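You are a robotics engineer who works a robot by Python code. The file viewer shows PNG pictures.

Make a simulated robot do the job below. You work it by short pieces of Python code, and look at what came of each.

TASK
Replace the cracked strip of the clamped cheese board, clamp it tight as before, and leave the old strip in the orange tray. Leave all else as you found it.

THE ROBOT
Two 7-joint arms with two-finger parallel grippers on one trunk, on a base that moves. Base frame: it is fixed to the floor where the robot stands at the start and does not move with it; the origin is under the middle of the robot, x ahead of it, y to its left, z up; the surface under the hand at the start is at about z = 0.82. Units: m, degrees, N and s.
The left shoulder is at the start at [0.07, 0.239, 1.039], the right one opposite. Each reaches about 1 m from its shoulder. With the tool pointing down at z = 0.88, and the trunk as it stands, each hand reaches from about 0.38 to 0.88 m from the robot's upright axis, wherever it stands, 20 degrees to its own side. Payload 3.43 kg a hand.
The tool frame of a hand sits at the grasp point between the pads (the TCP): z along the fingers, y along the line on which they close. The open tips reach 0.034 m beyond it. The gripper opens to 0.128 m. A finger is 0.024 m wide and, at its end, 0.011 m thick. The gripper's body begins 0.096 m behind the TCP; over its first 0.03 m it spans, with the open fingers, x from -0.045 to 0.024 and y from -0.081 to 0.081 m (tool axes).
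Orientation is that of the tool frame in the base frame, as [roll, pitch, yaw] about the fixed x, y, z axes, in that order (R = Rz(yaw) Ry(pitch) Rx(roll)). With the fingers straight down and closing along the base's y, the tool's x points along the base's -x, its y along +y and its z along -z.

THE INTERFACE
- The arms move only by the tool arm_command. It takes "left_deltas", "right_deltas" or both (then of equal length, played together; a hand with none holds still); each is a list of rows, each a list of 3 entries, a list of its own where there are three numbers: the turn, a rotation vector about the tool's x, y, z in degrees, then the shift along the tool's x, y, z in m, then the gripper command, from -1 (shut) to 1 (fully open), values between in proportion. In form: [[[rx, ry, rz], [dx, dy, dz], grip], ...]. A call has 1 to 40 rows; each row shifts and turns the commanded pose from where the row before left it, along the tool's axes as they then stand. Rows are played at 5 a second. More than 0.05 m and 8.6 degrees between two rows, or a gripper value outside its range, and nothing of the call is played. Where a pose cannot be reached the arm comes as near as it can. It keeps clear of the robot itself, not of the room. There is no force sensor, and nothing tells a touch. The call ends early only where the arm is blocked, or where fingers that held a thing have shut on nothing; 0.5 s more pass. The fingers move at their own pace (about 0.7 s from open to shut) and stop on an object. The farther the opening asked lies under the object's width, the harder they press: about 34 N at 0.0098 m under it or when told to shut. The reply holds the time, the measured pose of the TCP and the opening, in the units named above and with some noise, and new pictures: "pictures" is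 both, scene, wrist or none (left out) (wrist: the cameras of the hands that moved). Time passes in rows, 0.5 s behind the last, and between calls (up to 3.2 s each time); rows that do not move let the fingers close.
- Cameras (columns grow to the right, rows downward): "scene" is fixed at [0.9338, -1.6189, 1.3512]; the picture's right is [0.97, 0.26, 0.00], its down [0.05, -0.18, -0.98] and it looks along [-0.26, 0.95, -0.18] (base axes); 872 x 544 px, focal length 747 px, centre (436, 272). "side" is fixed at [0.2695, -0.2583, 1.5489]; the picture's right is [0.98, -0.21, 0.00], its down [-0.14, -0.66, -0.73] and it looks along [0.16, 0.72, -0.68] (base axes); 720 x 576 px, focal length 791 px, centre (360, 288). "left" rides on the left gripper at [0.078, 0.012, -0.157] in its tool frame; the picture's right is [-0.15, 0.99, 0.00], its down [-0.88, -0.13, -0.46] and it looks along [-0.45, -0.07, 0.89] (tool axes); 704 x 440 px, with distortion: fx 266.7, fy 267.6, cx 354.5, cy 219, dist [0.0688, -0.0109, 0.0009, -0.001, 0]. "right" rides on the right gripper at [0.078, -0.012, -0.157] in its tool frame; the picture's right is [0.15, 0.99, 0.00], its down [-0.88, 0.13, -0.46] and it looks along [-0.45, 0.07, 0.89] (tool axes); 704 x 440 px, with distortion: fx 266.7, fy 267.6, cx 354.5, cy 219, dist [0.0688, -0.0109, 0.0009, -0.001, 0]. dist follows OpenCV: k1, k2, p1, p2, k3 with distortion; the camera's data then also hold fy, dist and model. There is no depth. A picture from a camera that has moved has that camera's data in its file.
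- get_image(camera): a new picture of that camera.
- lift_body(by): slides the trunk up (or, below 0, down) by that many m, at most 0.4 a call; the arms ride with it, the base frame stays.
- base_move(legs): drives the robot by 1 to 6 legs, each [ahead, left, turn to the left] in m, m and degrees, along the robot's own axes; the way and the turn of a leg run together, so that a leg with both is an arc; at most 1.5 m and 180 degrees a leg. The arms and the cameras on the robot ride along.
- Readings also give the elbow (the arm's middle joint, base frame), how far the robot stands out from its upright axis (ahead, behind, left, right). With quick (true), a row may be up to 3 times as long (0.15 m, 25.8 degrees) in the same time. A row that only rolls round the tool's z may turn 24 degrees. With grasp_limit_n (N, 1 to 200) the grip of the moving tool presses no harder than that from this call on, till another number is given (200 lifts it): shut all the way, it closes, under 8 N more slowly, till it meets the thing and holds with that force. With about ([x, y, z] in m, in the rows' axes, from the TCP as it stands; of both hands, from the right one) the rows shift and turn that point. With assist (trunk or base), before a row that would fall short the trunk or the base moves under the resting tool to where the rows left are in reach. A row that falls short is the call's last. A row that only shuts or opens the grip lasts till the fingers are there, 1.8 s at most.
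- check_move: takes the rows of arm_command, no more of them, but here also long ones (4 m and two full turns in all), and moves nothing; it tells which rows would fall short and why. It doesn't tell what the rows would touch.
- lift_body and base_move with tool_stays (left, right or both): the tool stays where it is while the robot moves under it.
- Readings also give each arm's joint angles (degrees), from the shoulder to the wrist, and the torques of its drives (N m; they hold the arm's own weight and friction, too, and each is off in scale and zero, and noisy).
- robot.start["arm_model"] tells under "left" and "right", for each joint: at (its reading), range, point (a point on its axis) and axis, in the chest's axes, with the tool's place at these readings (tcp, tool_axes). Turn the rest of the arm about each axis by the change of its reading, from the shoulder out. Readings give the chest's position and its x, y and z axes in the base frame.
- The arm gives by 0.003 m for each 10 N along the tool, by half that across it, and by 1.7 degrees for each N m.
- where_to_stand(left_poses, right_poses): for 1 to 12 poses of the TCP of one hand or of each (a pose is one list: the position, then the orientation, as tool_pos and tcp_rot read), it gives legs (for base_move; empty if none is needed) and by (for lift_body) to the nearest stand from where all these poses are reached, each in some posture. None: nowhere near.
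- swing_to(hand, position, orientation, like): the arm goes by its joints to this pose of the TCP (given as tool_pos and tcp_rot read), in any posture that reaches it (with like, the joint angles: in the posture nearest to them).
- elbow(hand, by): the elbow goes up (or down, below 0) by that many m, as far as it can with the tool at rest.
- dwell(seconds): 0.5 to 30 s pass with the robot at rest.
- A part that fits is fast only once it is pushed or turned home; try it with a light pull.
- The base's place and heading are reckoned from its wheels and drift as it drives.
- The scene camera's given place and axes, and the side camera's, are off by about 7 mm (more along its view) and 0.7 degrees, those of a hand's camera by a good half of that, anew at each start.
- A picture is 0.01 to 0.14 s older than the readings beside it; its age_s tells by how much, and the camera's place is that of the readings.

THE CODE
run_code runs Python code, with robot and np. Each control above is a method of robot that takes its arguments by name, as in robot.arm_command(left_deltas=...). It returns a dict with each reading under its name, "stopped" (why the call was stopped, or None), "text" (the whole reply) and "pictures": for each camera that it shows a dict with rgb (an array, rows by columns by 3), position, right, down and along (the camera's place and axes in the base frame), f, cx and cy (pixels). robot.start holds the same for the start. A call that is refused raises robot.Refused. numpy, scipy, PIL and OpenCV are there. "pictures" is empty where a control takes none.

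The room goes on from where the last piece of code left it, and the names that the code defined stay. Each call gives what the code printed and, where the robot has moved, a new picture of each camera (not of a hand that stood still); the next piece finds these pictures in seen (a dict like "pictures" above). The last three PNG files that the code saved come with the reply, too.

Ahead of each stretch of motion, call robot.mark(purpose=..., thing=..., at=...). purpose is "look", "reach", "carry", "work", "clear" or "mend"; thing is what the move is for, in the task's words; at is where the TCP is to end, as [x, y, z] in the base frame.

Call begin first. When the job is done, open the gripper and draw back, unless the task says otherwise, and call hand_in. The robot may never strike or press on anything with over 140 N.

Request:
begin()

```text
The code runs in /workdir/runs/start0.
time: 0.0
left_tool_pos: [0.4483, 0.5985, 1.0395]
left_tcp_rot: [-180.0, 0.0, 179.9]
left_gripper_width: 0.1279
left_joint angles: [145.8, 78.1, -118.2, 94.8, 103.2, -115.5, 16.9]
left_joint torques: [8.75, -12.93, 10.43, -0.74, 0.04, -0.14, 0.08]
left_elbow: [0.1483, 0.6497, 1.1248]
right_tool_pos: [0.5189, 0.0598, 1.0017]
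right_tcp_rot: [-180.0, 0.0, -180.0]
right_gripper_width: 0.1278
right_joint angles: [95.3, 4.8, -64.5, 94.5, 97.8, -115.2, 92.6]
right_joint torques: [19.25, -0.15, 12.38, 0.92, 0.51, 0.02, -0.05]
right_elbow: [0.4981, -0.2413, 1.095]
trunk travel left (down, up): [-0.519, 0.421]
robot x, y, heading: [-0.0044, -0.0023, 0.4]
stands out: [0.586, 0.299, 0.724, 0.314]
chest position: [0.0038, 0.0021, 1.0378]
chest axes: [[1.0, 0.0, -0.0035], [0.0, 1.0, -0.0023], [0.0035, 0.0023, 1.0]]
at 0 s; pictures: scene, right, left, side
```

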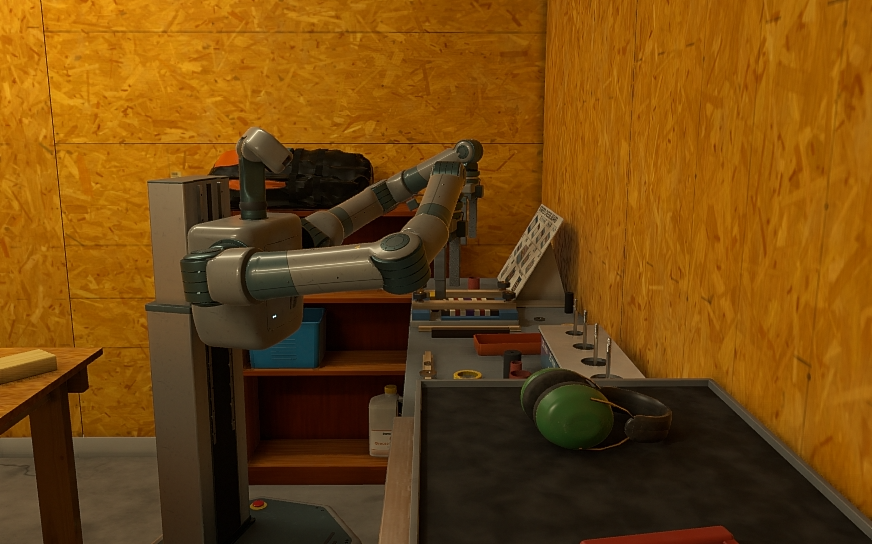

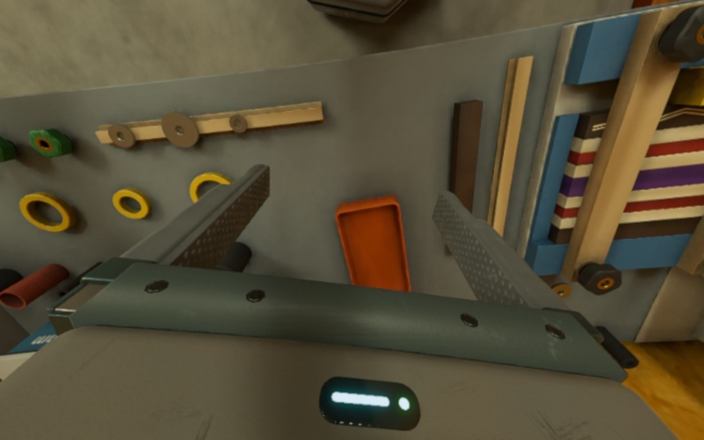

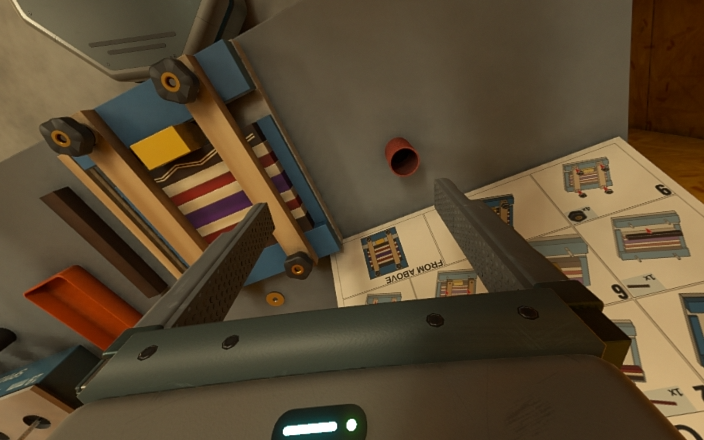

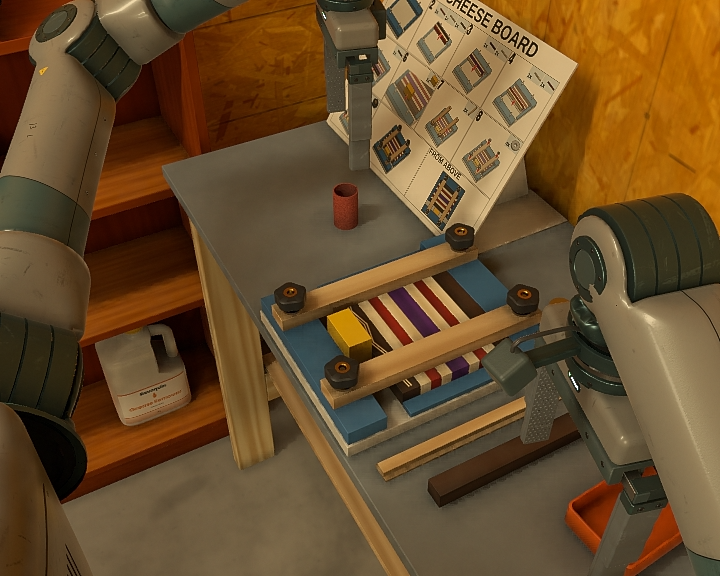

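```python
from PIL import Image
import cv2
S=robot.start
print(S.keys())
print(S['text'])
for k,p in S['pictures'].items():
    print(k,{a:b for a,b in p.items() if a!='rgb'})
def crop(p,box,s,name):
    im=Image.fromarray(p['rgb'] if isinstance(p,dict) else p).crop(box)
    im=im.resize((int(im.width*s),int(im.height*s)),Image.LANCZOS); im.save(name)
crop(S['pictures']['side'],(240,200,600,520),3.5,'a.png')
crop(S['pictures']['side'],(320,0,590,250),4.5,'b.png')
crop(S['pictures']['left'],(20,20,380,320),3.5,'c.png')
print(S['arm_model'])
```

```text
dict_keys(['stopped', 'text', 'time', 'left_tool_pos', 'left_tcp_rot', 'left_gripper_width', 'left_joint angles', 'left_joint torques', 'left_elbow', 'right_tool_pos', 'right_tcp_rot', 'right_gripper_width', 'right_joint angles', 'right_joint torques', 'right_elbow', 'trunk travel left (down, up)', 'robot x, y, heading', 'stands out', 'chest position', 'chest axes', 'pictures', 'arm_model'])
time: 0.0
left_tool_pos: [0.4483, 0.5985, 1.0395]
left_tcp_rot: [-180.0, 0.0, 179.9]
left_gripper_width: 0.1279
left_joint angles: [145.8, 78.1, -118.2, 94.8, 103.2, -115.5, 16.9]
left_joint torques: [8.75, -12.93, 10.43, -0.74, 0.04, -0.14, 0.08]
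left_elbow: [0.1483, 0.6497, 1.1248]
right_tool_pos: [0.5189, 0.0598, 1.0017]
right_tcp_rot: [-180.0, 0.0, -180.0]
right_gripper_width: 0.1278
right_joint angles: [95.3, 4.8, -64.5, 94.5, 97.8, -115.2, 92.6]
right_joint torques: [19.25, -0.15, 12.38, 0.92, 0.51, 0.02, -0.05]
right_elbow: [0.4981, -0.2413, 1.095]
trunk travel left (down, up): [-0.519, 0.421]
robot x, y, heading: [-0.0044, -0.0023, 0.4]
stands out: [0.586, 0.299, 0.724, 0.314]
chest position: [0.0038, 0.0021, 1.0378]
chest axes: [[1.0, 0.0, -0.0035], [0.0, 1.0, -0.0023], [0.0035, 0.0023, 1.0]]
scene {'position': array([ 0.9338, -1.6189,  1.3512]), 'right': array([0.9657, 0.2598, 0.    ]), 'down': array([ 0.0471, -0.1751, -0.9834]), 'along': array([-0.2555,  0.9497, -0.1813]), 'f': 747.3, 'cx': 436.0, 'cy': 272.0, 'age_s': 0.07}
right {'position': array([0.4404, 0.0473, 1.1589]), 'right': array([-0.148 ,  0.989 , -0.0012]), 'down': array([0.881 , 0.1324, 0.4543]), 'along': array([ 0.4494,  0.0662, -0.8909]), 'f': 266.7, 'cx': 354.5, 'cy': 219.0, 'fy': 267.6, 'dist': array([ 0.0688, -0.0109,  0.0009, -0.001 ,  0.    ]), 'model': 'radial', 'age_s': 0.046}
left {'position': array([0.371 , 0.6099, 1.1964]), 'right': array([ 0.1447,  0.9895, -0.0011]), 'down': array([ 0.8809, -0.1283,  0.4555]), 'along': array([ 0.4506, -0.0668, -0.8902]), 'f': 266.7, 'cx': 354.5, 'cy': 219.0, 'fy': 267.6, 'dist': array([ 0.0688, -0.0109,  0.0009, -0.001 ,  0.    ]), 'model': 'radial', 'age_s': 0.027}
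side {'position': array([ 0.2695, -0.2583,  1.5489]), 'right': array([ 0.9769, -0.2135,  0.    ]), 'down': array([-0.145 , -0.6636, -0.7339]), 'along': array([ 0.1567,  0.717 , -0.6792]), 'f': 791.3, 'cx': 360.0, 'cy': 288.0, 'age_s': 0.075}
{'left': {'at': [145.8, 78.1, -118.15, 94.8, 103.16, -115.51, 16.92], 'range': [[-66.0, 170.0], [-23.0, 147.0], [-147.0, 147.0], [2.0, 144.0], [-164.0, 164.0], [-115.0, 115.0], [-172.0, 172.0]], 'point': [[0.0663, 0.1609, 0.001], [0.0663, 0.237, 0.0012], [0.0812, 0.3627, 0.0234], [0.1442, 0.6501, 0.0901], [0.2431, 0.6529, 0.1438], [0.4402, 0.5925, 0.2433], [0.4405, 0.5927, 0.1883]], 'axis': [[0.0, -1.0, -0.0023], [-0.829, -0.0013, 0.5592], [-0.1153, -0.9781, -0.1732], [0.4728, 0.0993, -0.8756], [-0.8609, 0.2641, -0.4349], [-0.2907, -0.9568, -0.0055], [-0.0061, -0.0039, 1.0]], 'slides': [False, False, False, False, False, False, False], 'tcp': [0.4416, 0.5934, 0.0073], 'tool_axes': [[-1.0, -0.0003, -0.0061], [-0.0003, 1.0, 0.0039], [0.0061, 0.0039, -1.0]]}, 'right': {'at': [95.28, 4.8, -64.53, 94.45, 97.8, -115.2, 92.58], 'range': [[-66.0, 170.0], [-23.0, 147.0], [-147.0, 147.0], [2.0, 144.0], [-164.0, 164.0], [-115.0, 115.0], [-172.0, 172.0]], 'point': [[0.0664, -0.1657, 0.0002], [0.0664, -0.2419, 0.0], [0.1938, -0.2527, 0.0122], [0.4924, -0.2485, 0.055], [0.5201, -0.1518, 0.1054], [0.5103, 0.0548, 0.2036], [0.5106, 0.055, 0.1486]], 'axis': [[0.0, -1.0, -0.0023], [0.0956, 0.0023, -0.9954], [0.9919, -0.084, 0.0951], [-0.1222, -0.4307, 0.8942], [-0.043, 0.9024, 0.4288], [0.999, 0.0446, 0.0062], [0.006, 0.0035, -1.0]], 'slides': [False, False, False, False, False, False, False], 'tcp': [0.5117, 0.0556, -0.0324], 'tool_axes': [[-1.0, 0.0004, -0.006], [0.0004, 1.0, 0.0036], [0.006, 0.0035, -1.0]]}}
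at 0 s; pictures: a.png, b.png, c.png
```

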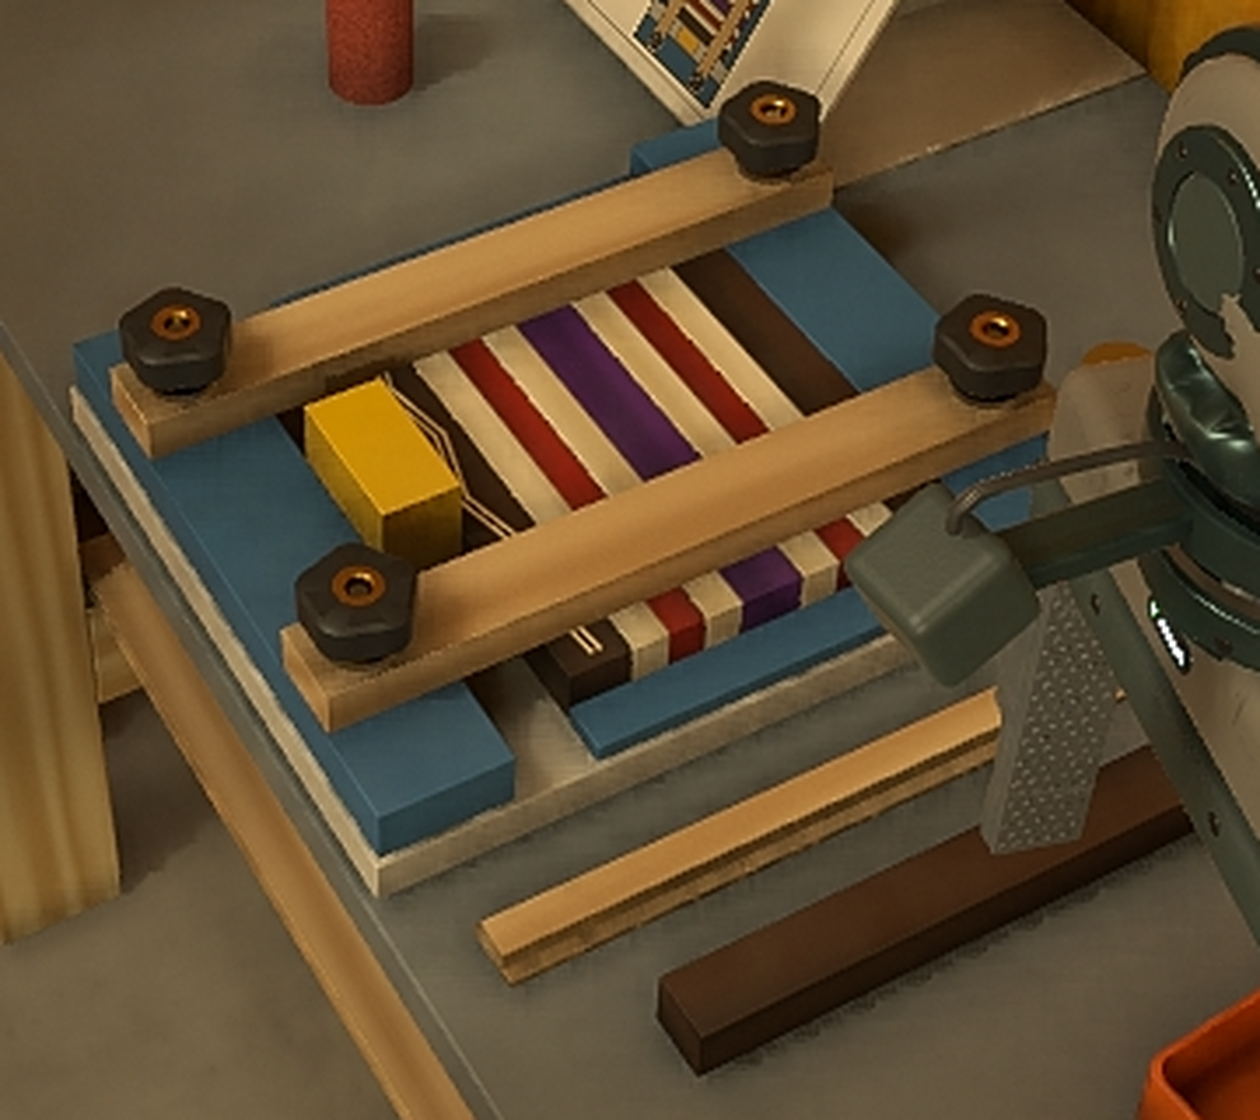

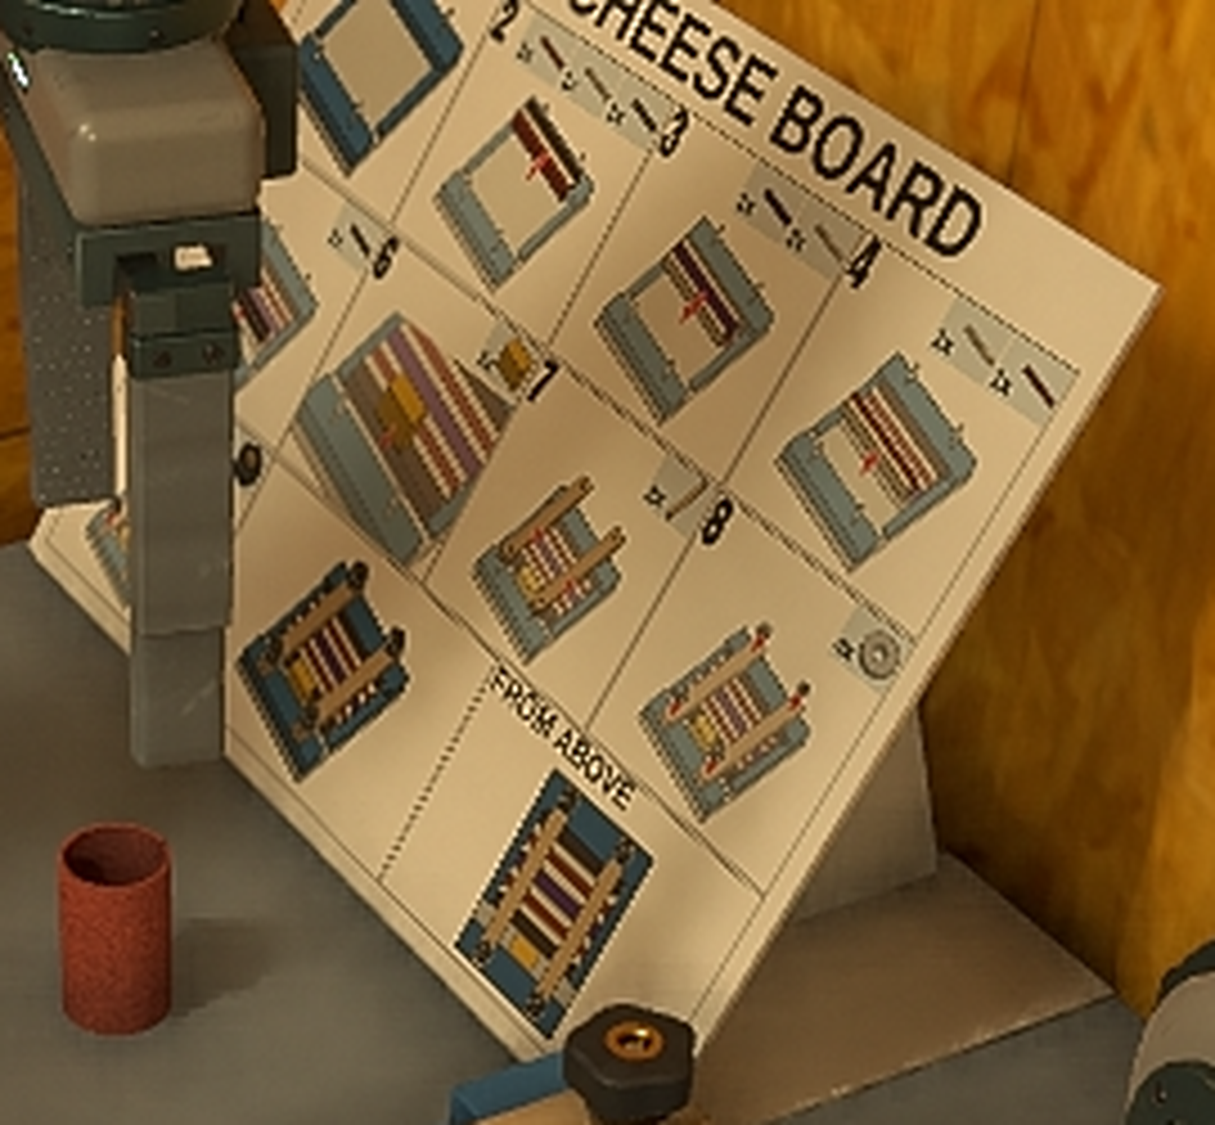

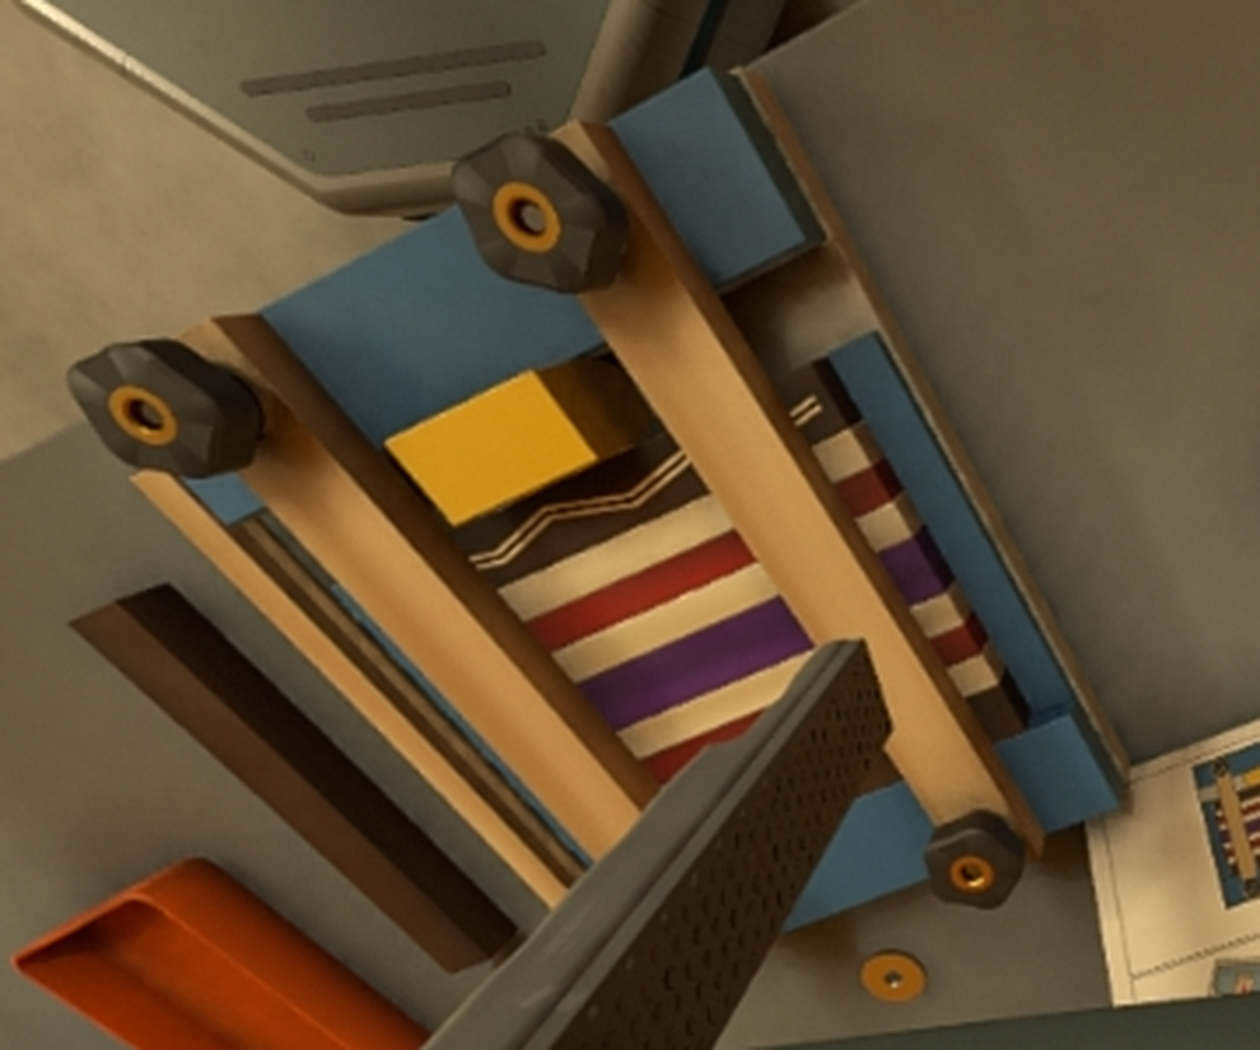

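```python
crop(S['pictures']['right'],(420,0,704,320),4,'a.png')
crop(S['pictures']['left'],(330,130,704,440),3.5,'b.png')
crop(S['pictures']['scene'],(400,190,620,390),6,'c.png')
```

```text
at 0 s; pictures: a.png, b.png, c.png
```

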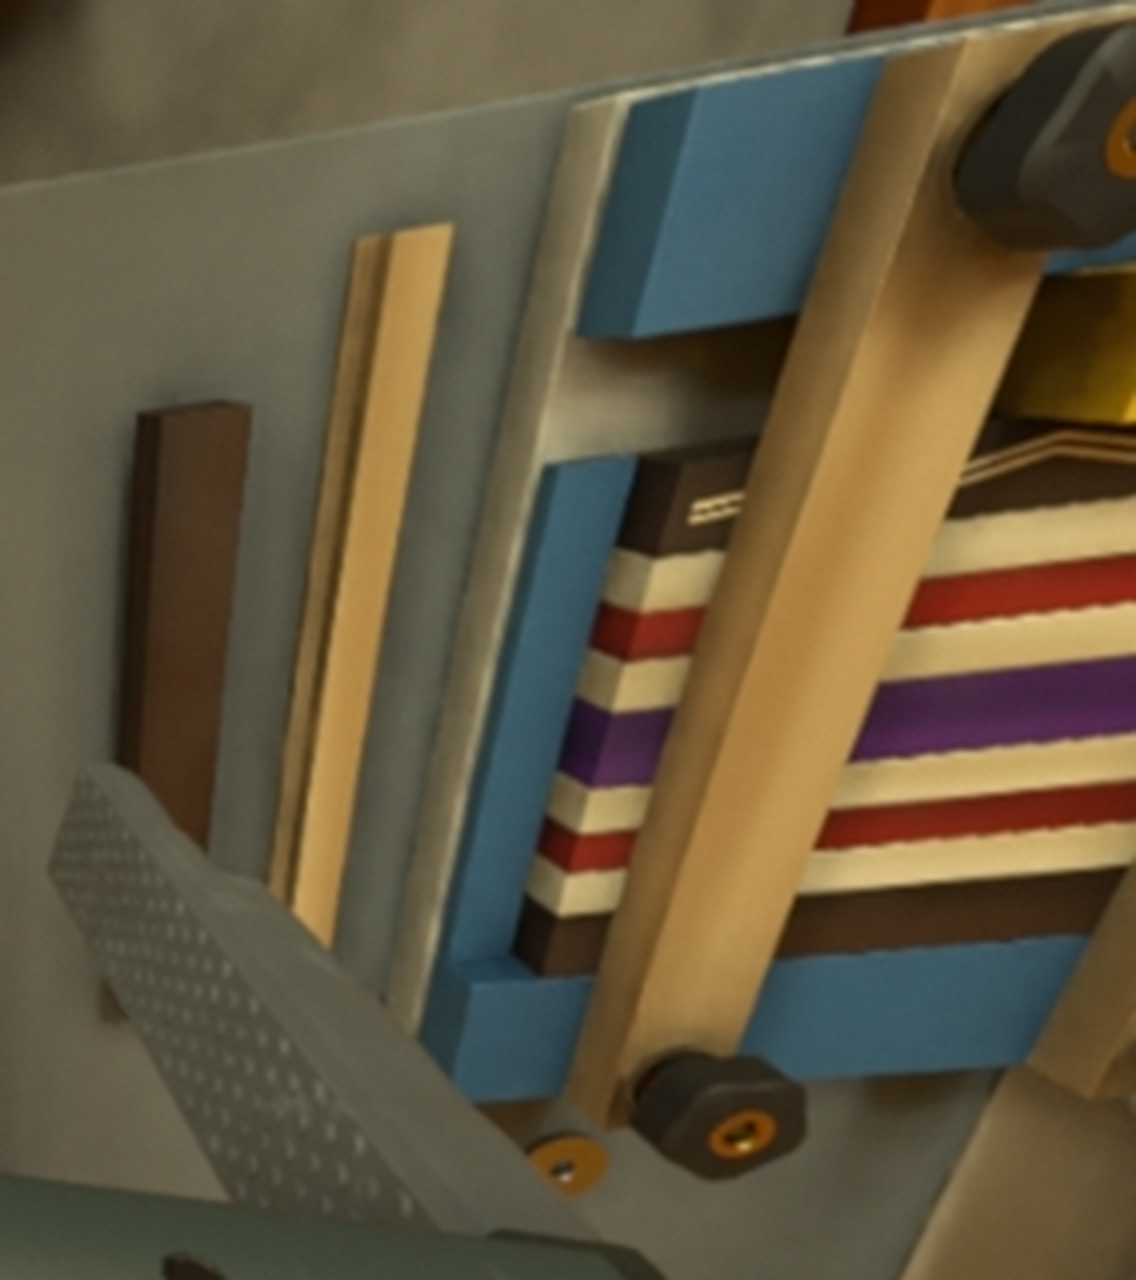

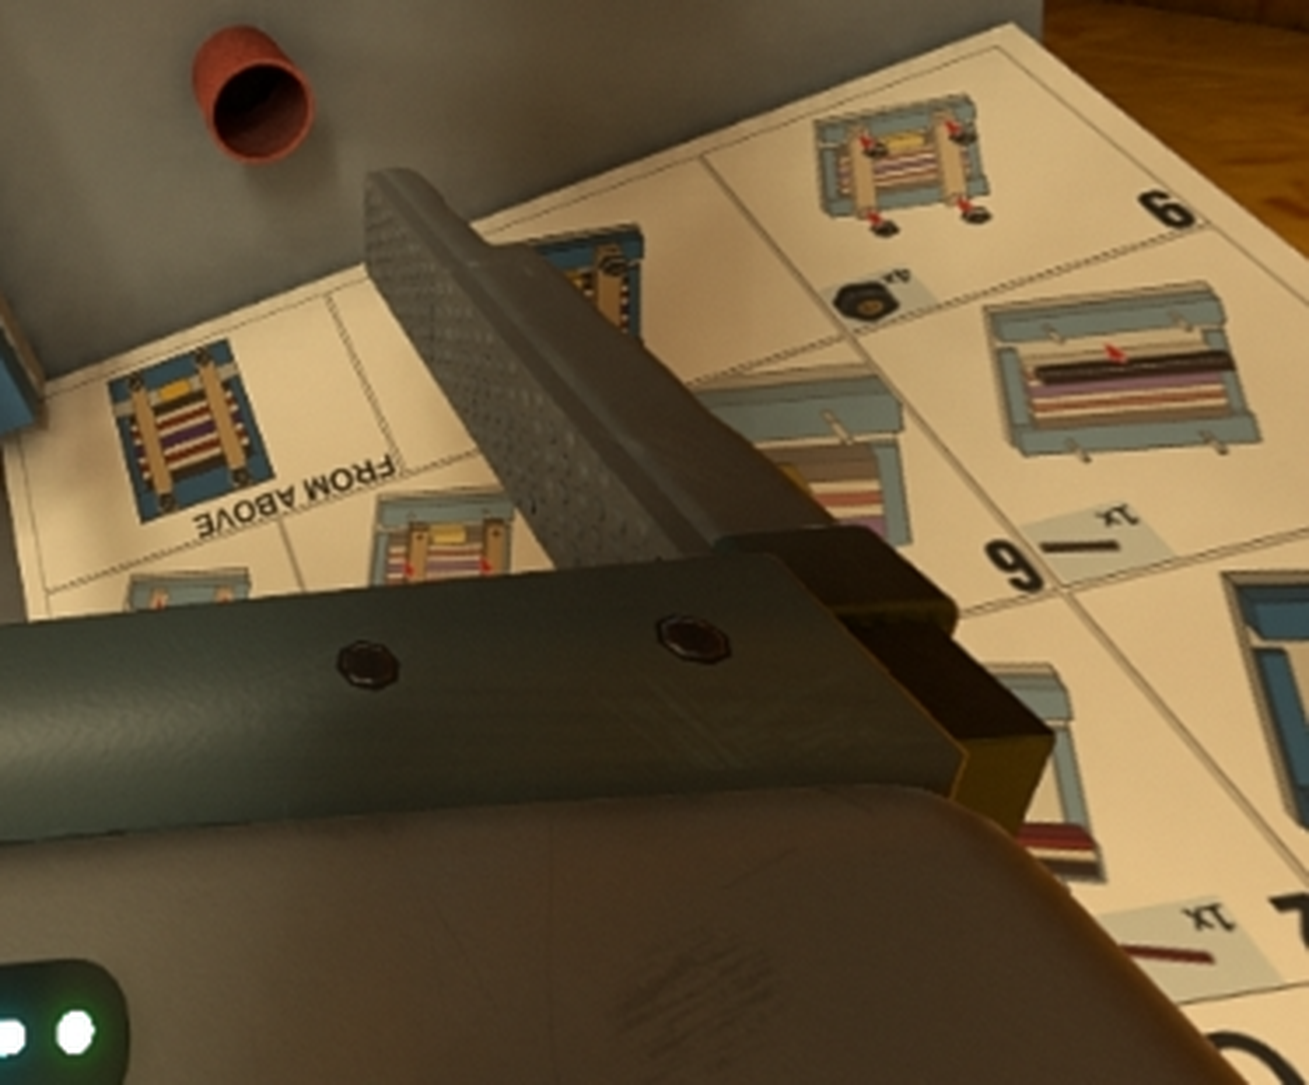

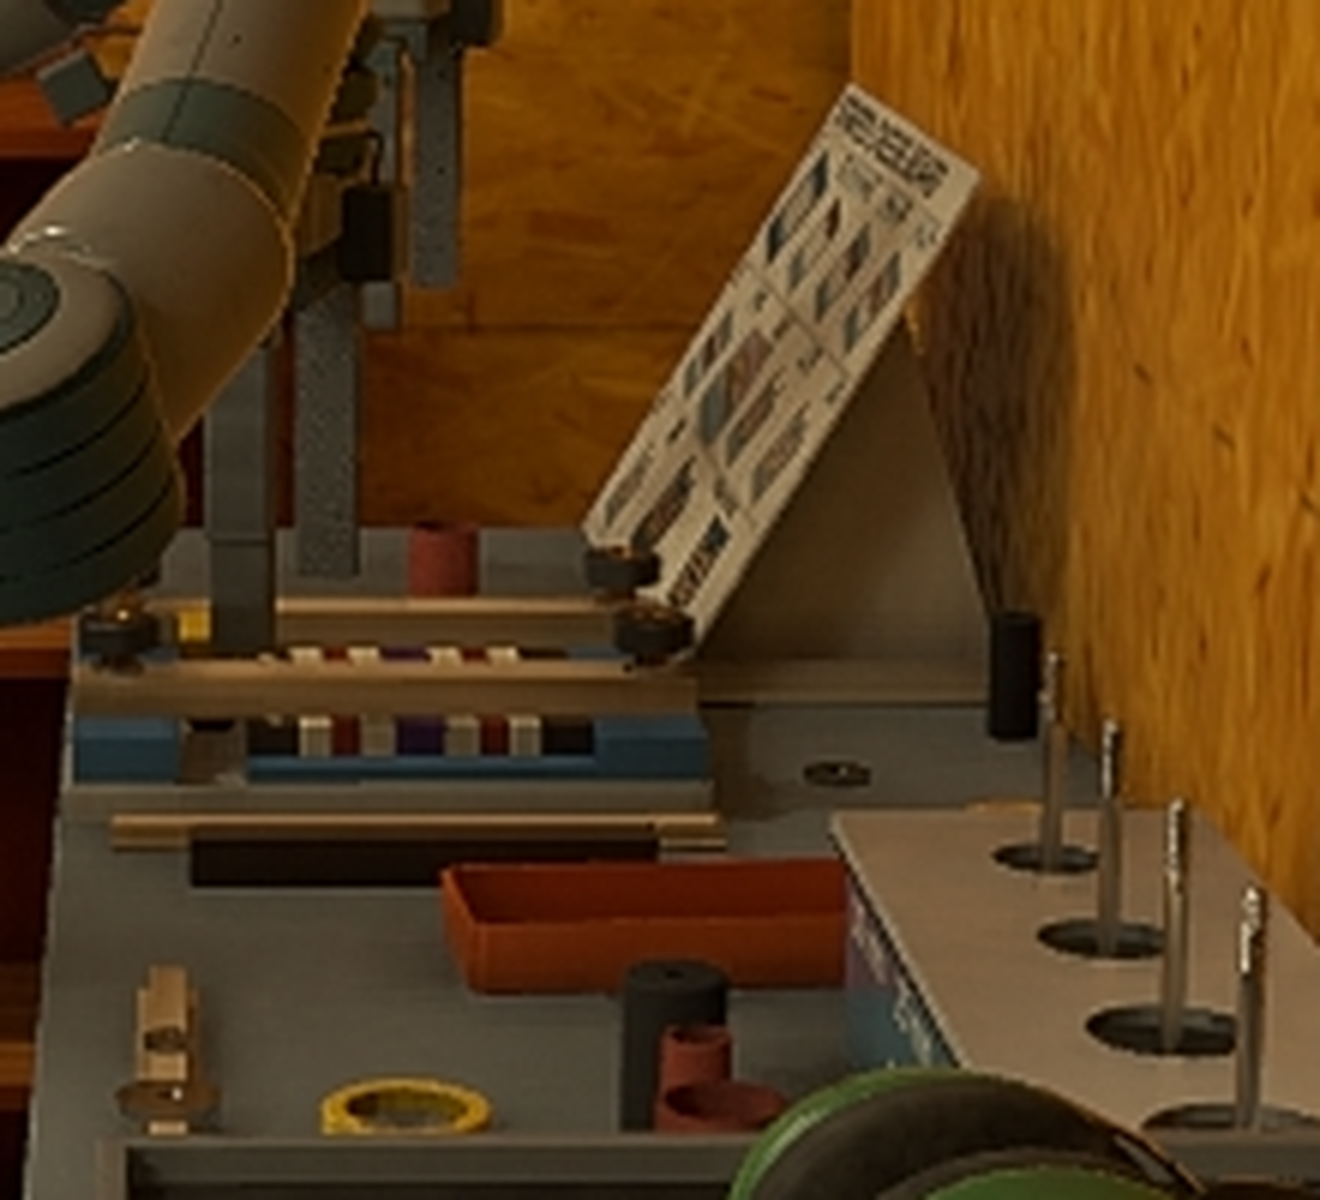

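```python
from scipy.spatial.transform import Rotation as Rot
from scipy.optimize import least_squares
def Kof(p): return np.array([[p['f'],0,p['cx']],[0,p.get('fy',p['f']),p['cy']],[0,0,1.]])
def Dof(p): return np.array(p.get('dist',np.zeros(5)),float)
def Rof(p):
    R=np.array([p['right'],p['down'],p['along']],float)
    u,s,vt=np.linalg.svd(R); return u@vt
def proj(p,X):
    X=np.atleast_2d(np.array(X,float)); c=(X-p['position'])@Rof(p).T
    uv,_=cv2.projectPoints(c.reshape(-1,1,3),np.zeros(3),np.zeros(3),Kof(p),Dof(p))
    return uv.reshape(-1,2)
def projf(p,X):
    c=(X-p['position'])@Rof(p).T
    x=c[...,0]/c[...,2]; y=c[...,1]/c[...,2]; k1,k2,p1,p2,k3=Dof(p); r2=x*x+y*y
    d=1+k1*r2+k2*r2*r2
    xd=x*d+2*p1*x*y+p2*(r2+2*x*x); yd=y*d+p1*(r2+2*y*y)+2*p2*x*y
    u=xd*p['f']+p['cx']; v=yd*p.get('fy',p['f'])+p['cy']
    bad=(c[...,2]<=0)|(r2>4)
    return np.stack([np.where(bad,-99,u),np.where(bad,-99,v)],-1)
def ray(p,uv):
    n=cv2.undistortPointsIter(np.array(uv,float).reshape(-1,1,2),Kof(p),Dof(p),None,None,(3,100,1e-9)).reshape(2)
    d=np.array([n[0],n[1],1])@Rof(p); return d/np.linalg.norm(d)
def onz(p,uv,z):
    d=ray(p,uv); return p['position']+d*(z-p['position'][2])/d[2]
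def tri(obs):
    A=np.zeros((3,3));b=np.zeros(3)
    for p,uv in obs:
        d=ray(p,uv);M=np.eye(3)-np.outer(d,d);A+=M;b+=M@p['position']
    X=np.linalg.solve(A,b)
    return X,[np.round(proj(p,X)[0]-uv,1) for p,uv in obs]
def avg(cam,n=6):
    ps=[];rs=[]
    for i in range(n):
        r=robot.get_image(camera=cam); rs.append(r); ps.append(r['pictures'][cam])
    p=dict(ps[0]); p['rgb']=np.clip(np.mean([q['rgb'].astype(float) for q in ps],0)+.5,0,255).astype(np.uint8)
    for k in ['position','right','down','along']: p[k]=np.mean([q[k] for q in ps],0)
    p['cam']=cam
    return p,rs[-1]
import time
t=time.time()
P0={}
for c in ['side','left','right','scene']:
    P0[c],r=avg(c,4)
print(time.time()-t, r['text'])
np.set_printoptions(precision=4,suppress=True)
s,l,rr,sc=P0['side'],P0['left'],P0['right'],P0['scene']
print('NL',tri([(s,(240+177/3.5-.5,200+322/3.5-.5)),(l,(20+526/3.5-.5,20+216/3.5-.5))]))
print('NR',tri([(s,(240+358/3.5-.5,200+586/3.5-.5)),(l,(20+143/3.5-.5,20+412/3.5-.5))]))
print('FL',tri([(s,(240+771/3.5-.5,200+109/3.5-.5)),(l,(20+971/3.5-.5,20+873/3.5-.5))]))
print('FR',tri([(s,(240+993/3.5-.5,200+329/3.5-.5)),(rr,(420+742/4-.5,1133/4-.5))]))
```

```text
9.552533388137817 taken
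NL (array([0.3426, 0.436 , 0.9016]), [array([ 5.9, -0.4]), array([-3. , -8.6])])
NR (array([0.3787, 0.3064, 0.9012]), [array([ 5.5, -1. ]), array([-3.1, -6.4])])
FL (array([0.5729, 0.5018, 0.9079]), [array([ 3.4, -2.7]), array([-1. , -4.2])])
FR (array([0.6184, 0.3904, 0.8839]), [array([1.6, 0.2]), array([ 1.5, -1.1])])
at 0 s; pictures: none, as the robot has not moved
```

```python
from PIL import ImageDraw
def zoom(p,box,s,name,pts=None,lines=None,grid=10,gain=1.0):
    rgb=p['rgb'] if isinstance(p,dict) else p
    if gain!=1: rgb=(255*(rgb/255.)**(1/gain)).astype(np.uint8)
    im=Image.fromarray(rgb).crop(box); im=im.resize((int(im.width*s),int(im.height*s)),Image.BICUBIC)
    d=ImageDraw.Draw(im)
    f=lambda u,v:((u-box[0]+.5)*s,(v-box[1]+.5)*s)
    if grid:
        for u in range(-(-box[0]//grid)*grid,box[2],grid):
            x,_=f(u,0); d.line([(x,0),(x,8)],fill=(255,255,255)); d.text((x+2,8),str(u),fill=(0,255,255))
            for v in range(-(-box[1]//grid)*grid,box[3],grid):
                x,y=f(u,v); d.rectangle([x-.5,y-.5,x+.5,y+.5],fill=(0,255,255))
        for v in range(-(-box[1]//grid)*grid,box[3],grid):
            _,y=f(0,v); d.line([(0,y),(8,y)],fill=(255,255,255)); d.text((10,y-5),str(v),fill=(0,255,255))
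    if pts is not None:
        for u,v in pts:
            x,y=f(u,v); d.line([(x-5,y),(x+5,y)],fill=(0,255,0)); d.line([(x,y-5),(x,y+5)],fill=(0,255,0))
    if lines is not None:
        for L in lines: d.line([f(u,v) for u,v in L],fill=(0,255,0))
    if name: im.save(name)
    return im
def pose(r,h): return np.array(r[h+'_tool_pos'],float),Rot.from_euler('xyz',r[h+'_tcp_rot'],degrees=True).as_matrix()
def hcat(ims,name):
    W=sum(i.width for i in ims);H=max(i.height for i in ims);o=Image.new('RGB',(W,H));x=0
    for i in ims:o.paste(i,(x,0));x+=i.width
    if name:o.save(name)
    return o
def vcat(ims,name):
    W=max(i.width for i in ims);H=sum(i.height for i in ims);o=Image.new('RGB',(W,H));y=0
    for i in ims:o.paste(i,(0,y));y+=i.height
    if name:o.save(name)
    return o
print(r.keys())
for h,n,b1,b2 in [('left','a.png',(220,180,290,270),(420,160,490,250)),('right','b.png',(220,150,290,240),(420,170,490,260))]:
    t,R=pose(S,h)
    X=np.array([[x,y,z] for x in(-.012,.012) for y in(-.075,-.064,.064,.075) for z in (.034,0)])
    uv=proj(S['pictures'][h],X@R.T+t)
    hcat([zoom(P0[h],b1,9,None,uv,gain=1.4),zoom(P0[h],b2,9,None,uv,gain=1.4)],n)
    q=S['pictures'][h]
    print(h,R.T@(q['position']-t),Rof(q)@R)
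```

```text
dict_keys(['stopped', 'text', 'taken', 'pictures'])
left [ 0.0773  0.0113 -0.1569] [[-0.1429  0.9897  0.0011]
 [-0.8812 -0.1268 -0.4555]
 [-0.4507 -0.0661  0.8902]]
right [ 0.0785 -0.0125 -0.1572] [[ 0.148   0.989   0.0012]
 [-0.881   0.1324 -0.4543]
 [-0.4494  0.0662  0.8909]]
at 0 s; pictures: a.png, b.png
```

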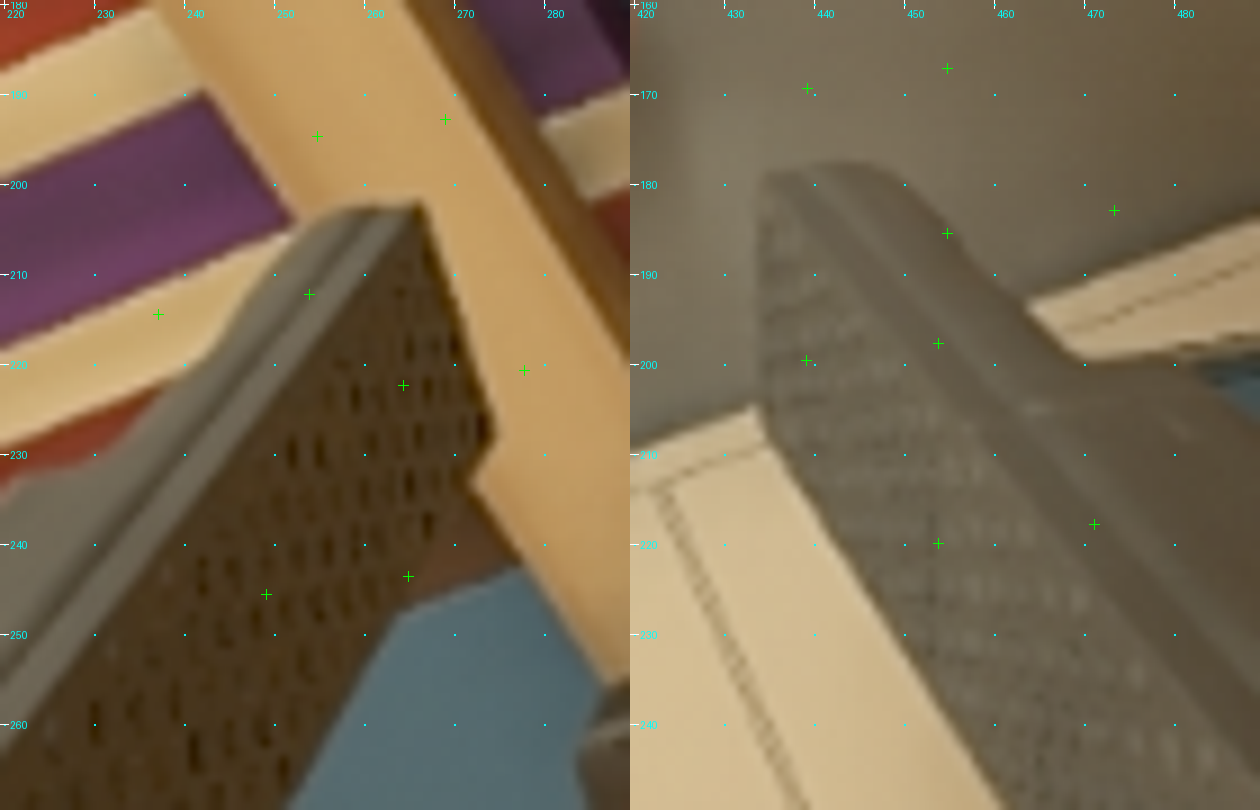

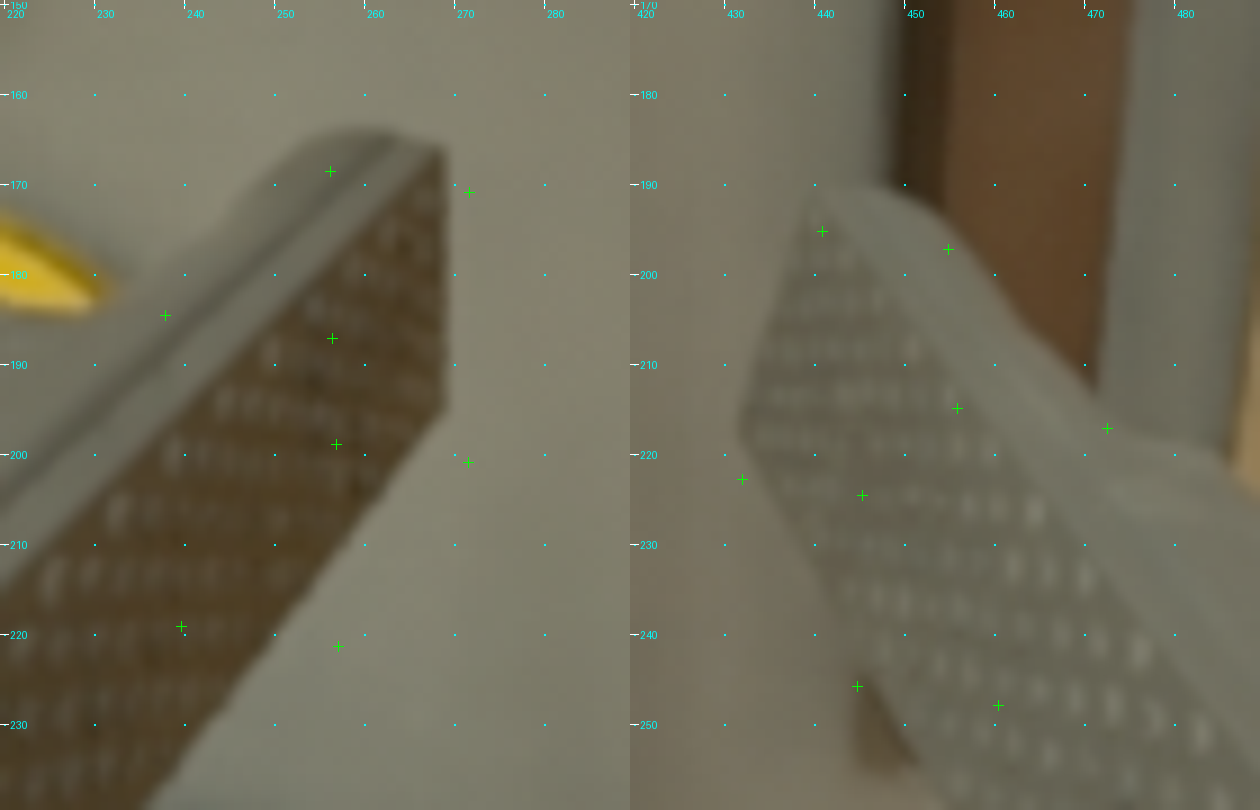

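```python
for i in range(3):
    q=robot.get_image(camera='left')['pictures']['left']; print(q['position'],q['along'],q['age_s'],q['rgb'][100,100])
zoom(P0['side'],(250,270,450,480),6,'a.png',gain=1.3)
zoom(P0['side'],(400,210,600,520),4.5,'b.png',gain=1.3)
zoom(P0['left'],(130,30,350,310),5,'c.png',gain=1.3)
```

```text
[0.371  0.6099 1.1964] [ 0.4506 -0.0668 -0.8902] 0.027 [135 116  83]
[0.371  0.6099 1.1964] [ 0.4506 -0.0668 -0.8902] 0.027 [134 115  82]
[0.371  0.6099 1.1964] [ 0.4506 -0.0668 -0.8902] 0.027 [133 114  81]
at 0 s; pictures: a.png, b.png, c.png
```

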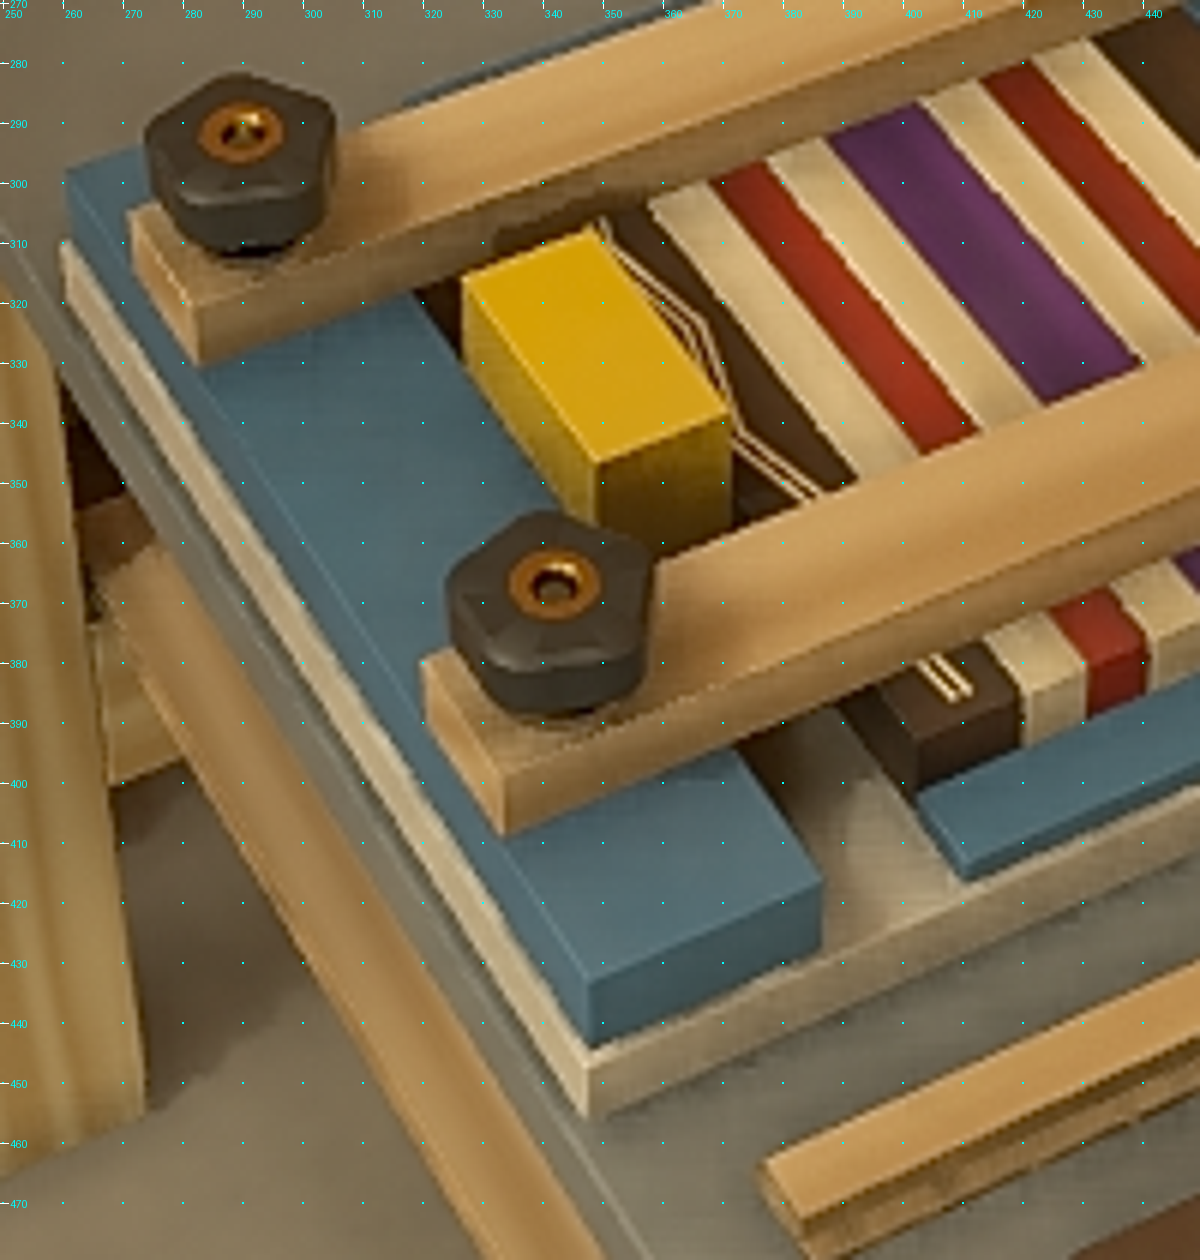

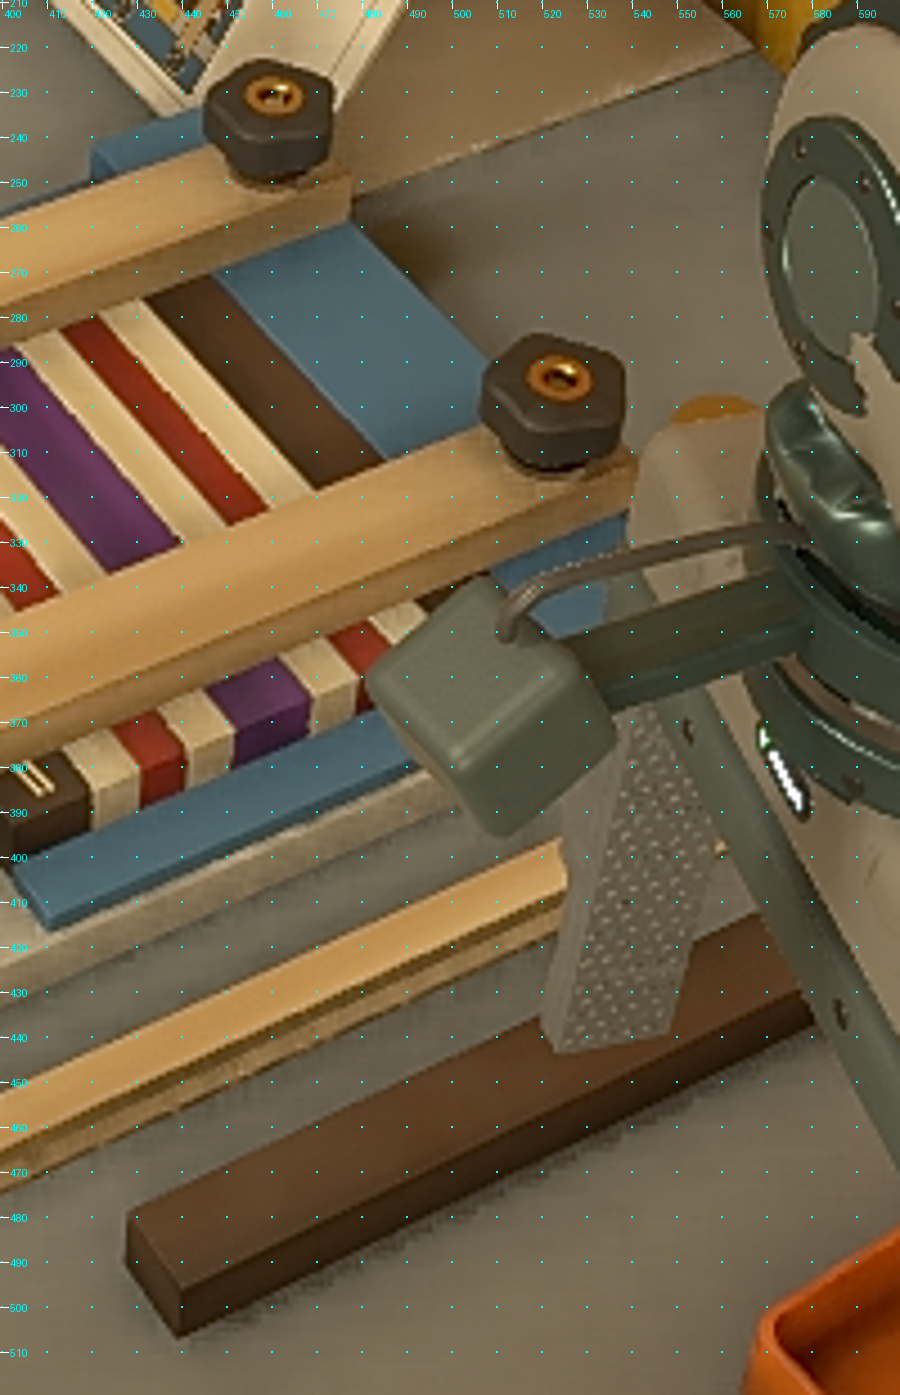

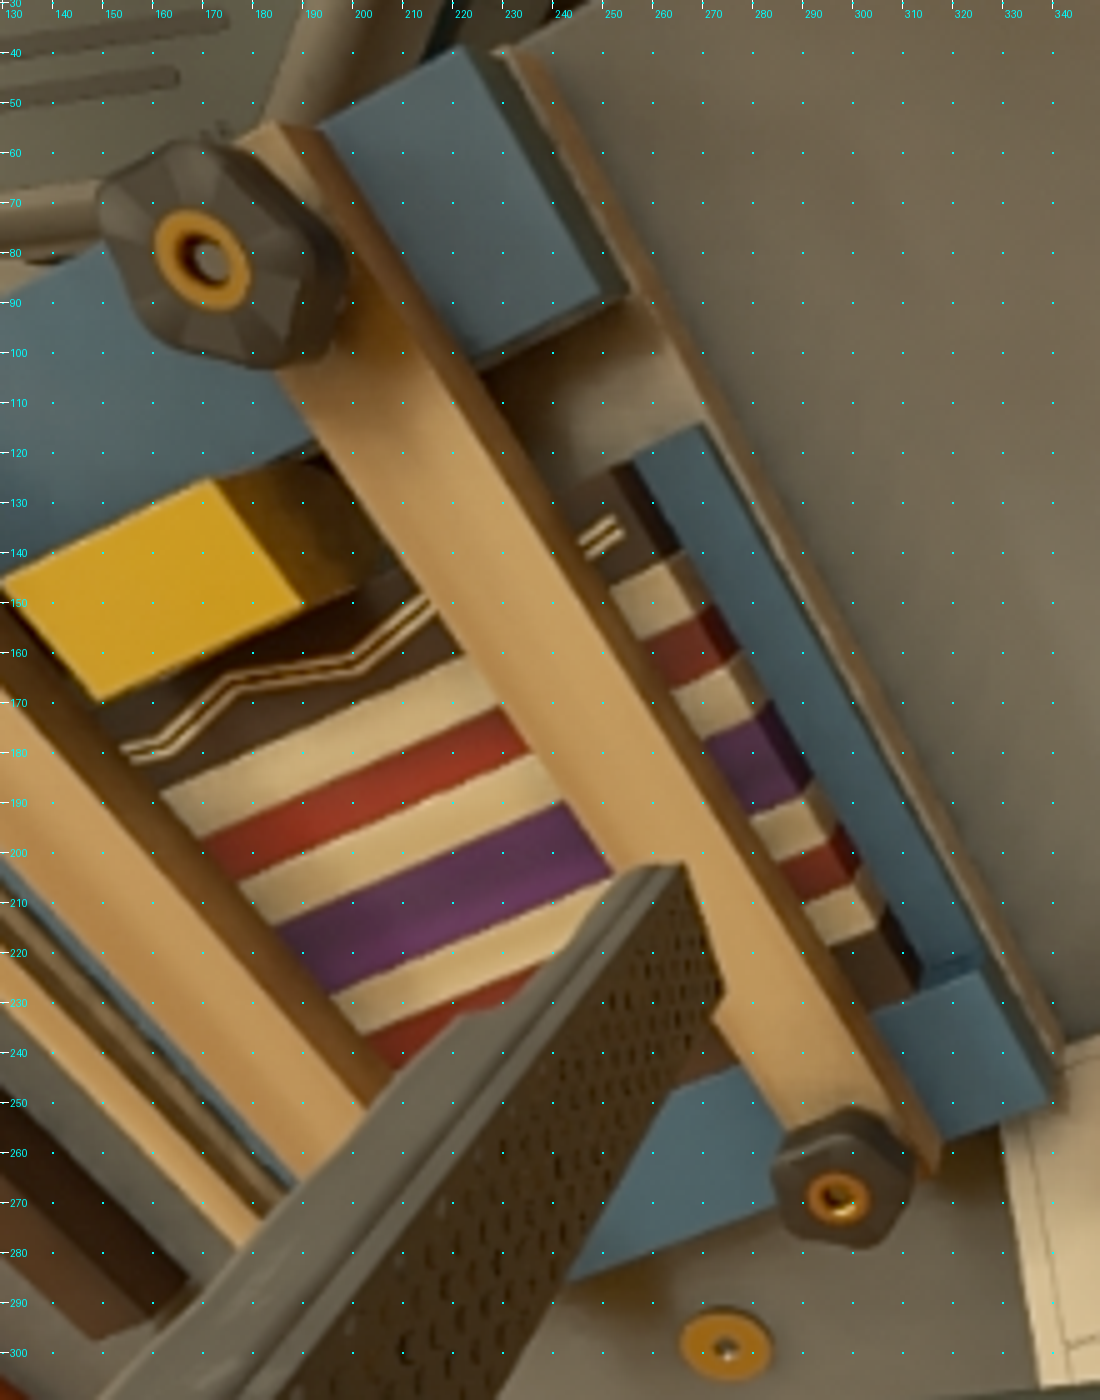

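```python
zoom(P0['right'],(430,0,704,310),4.5,'a.png',gain=1.3)
zoom(P0['left'],(15,100,235,360),5,'b.png',gain=1.3)
zoom(P0['scene'],(405,270,555,365),9,'c.png',gain=1.5)
```

```text
at 0 s; pictures: a.png, b.png, c.png
```

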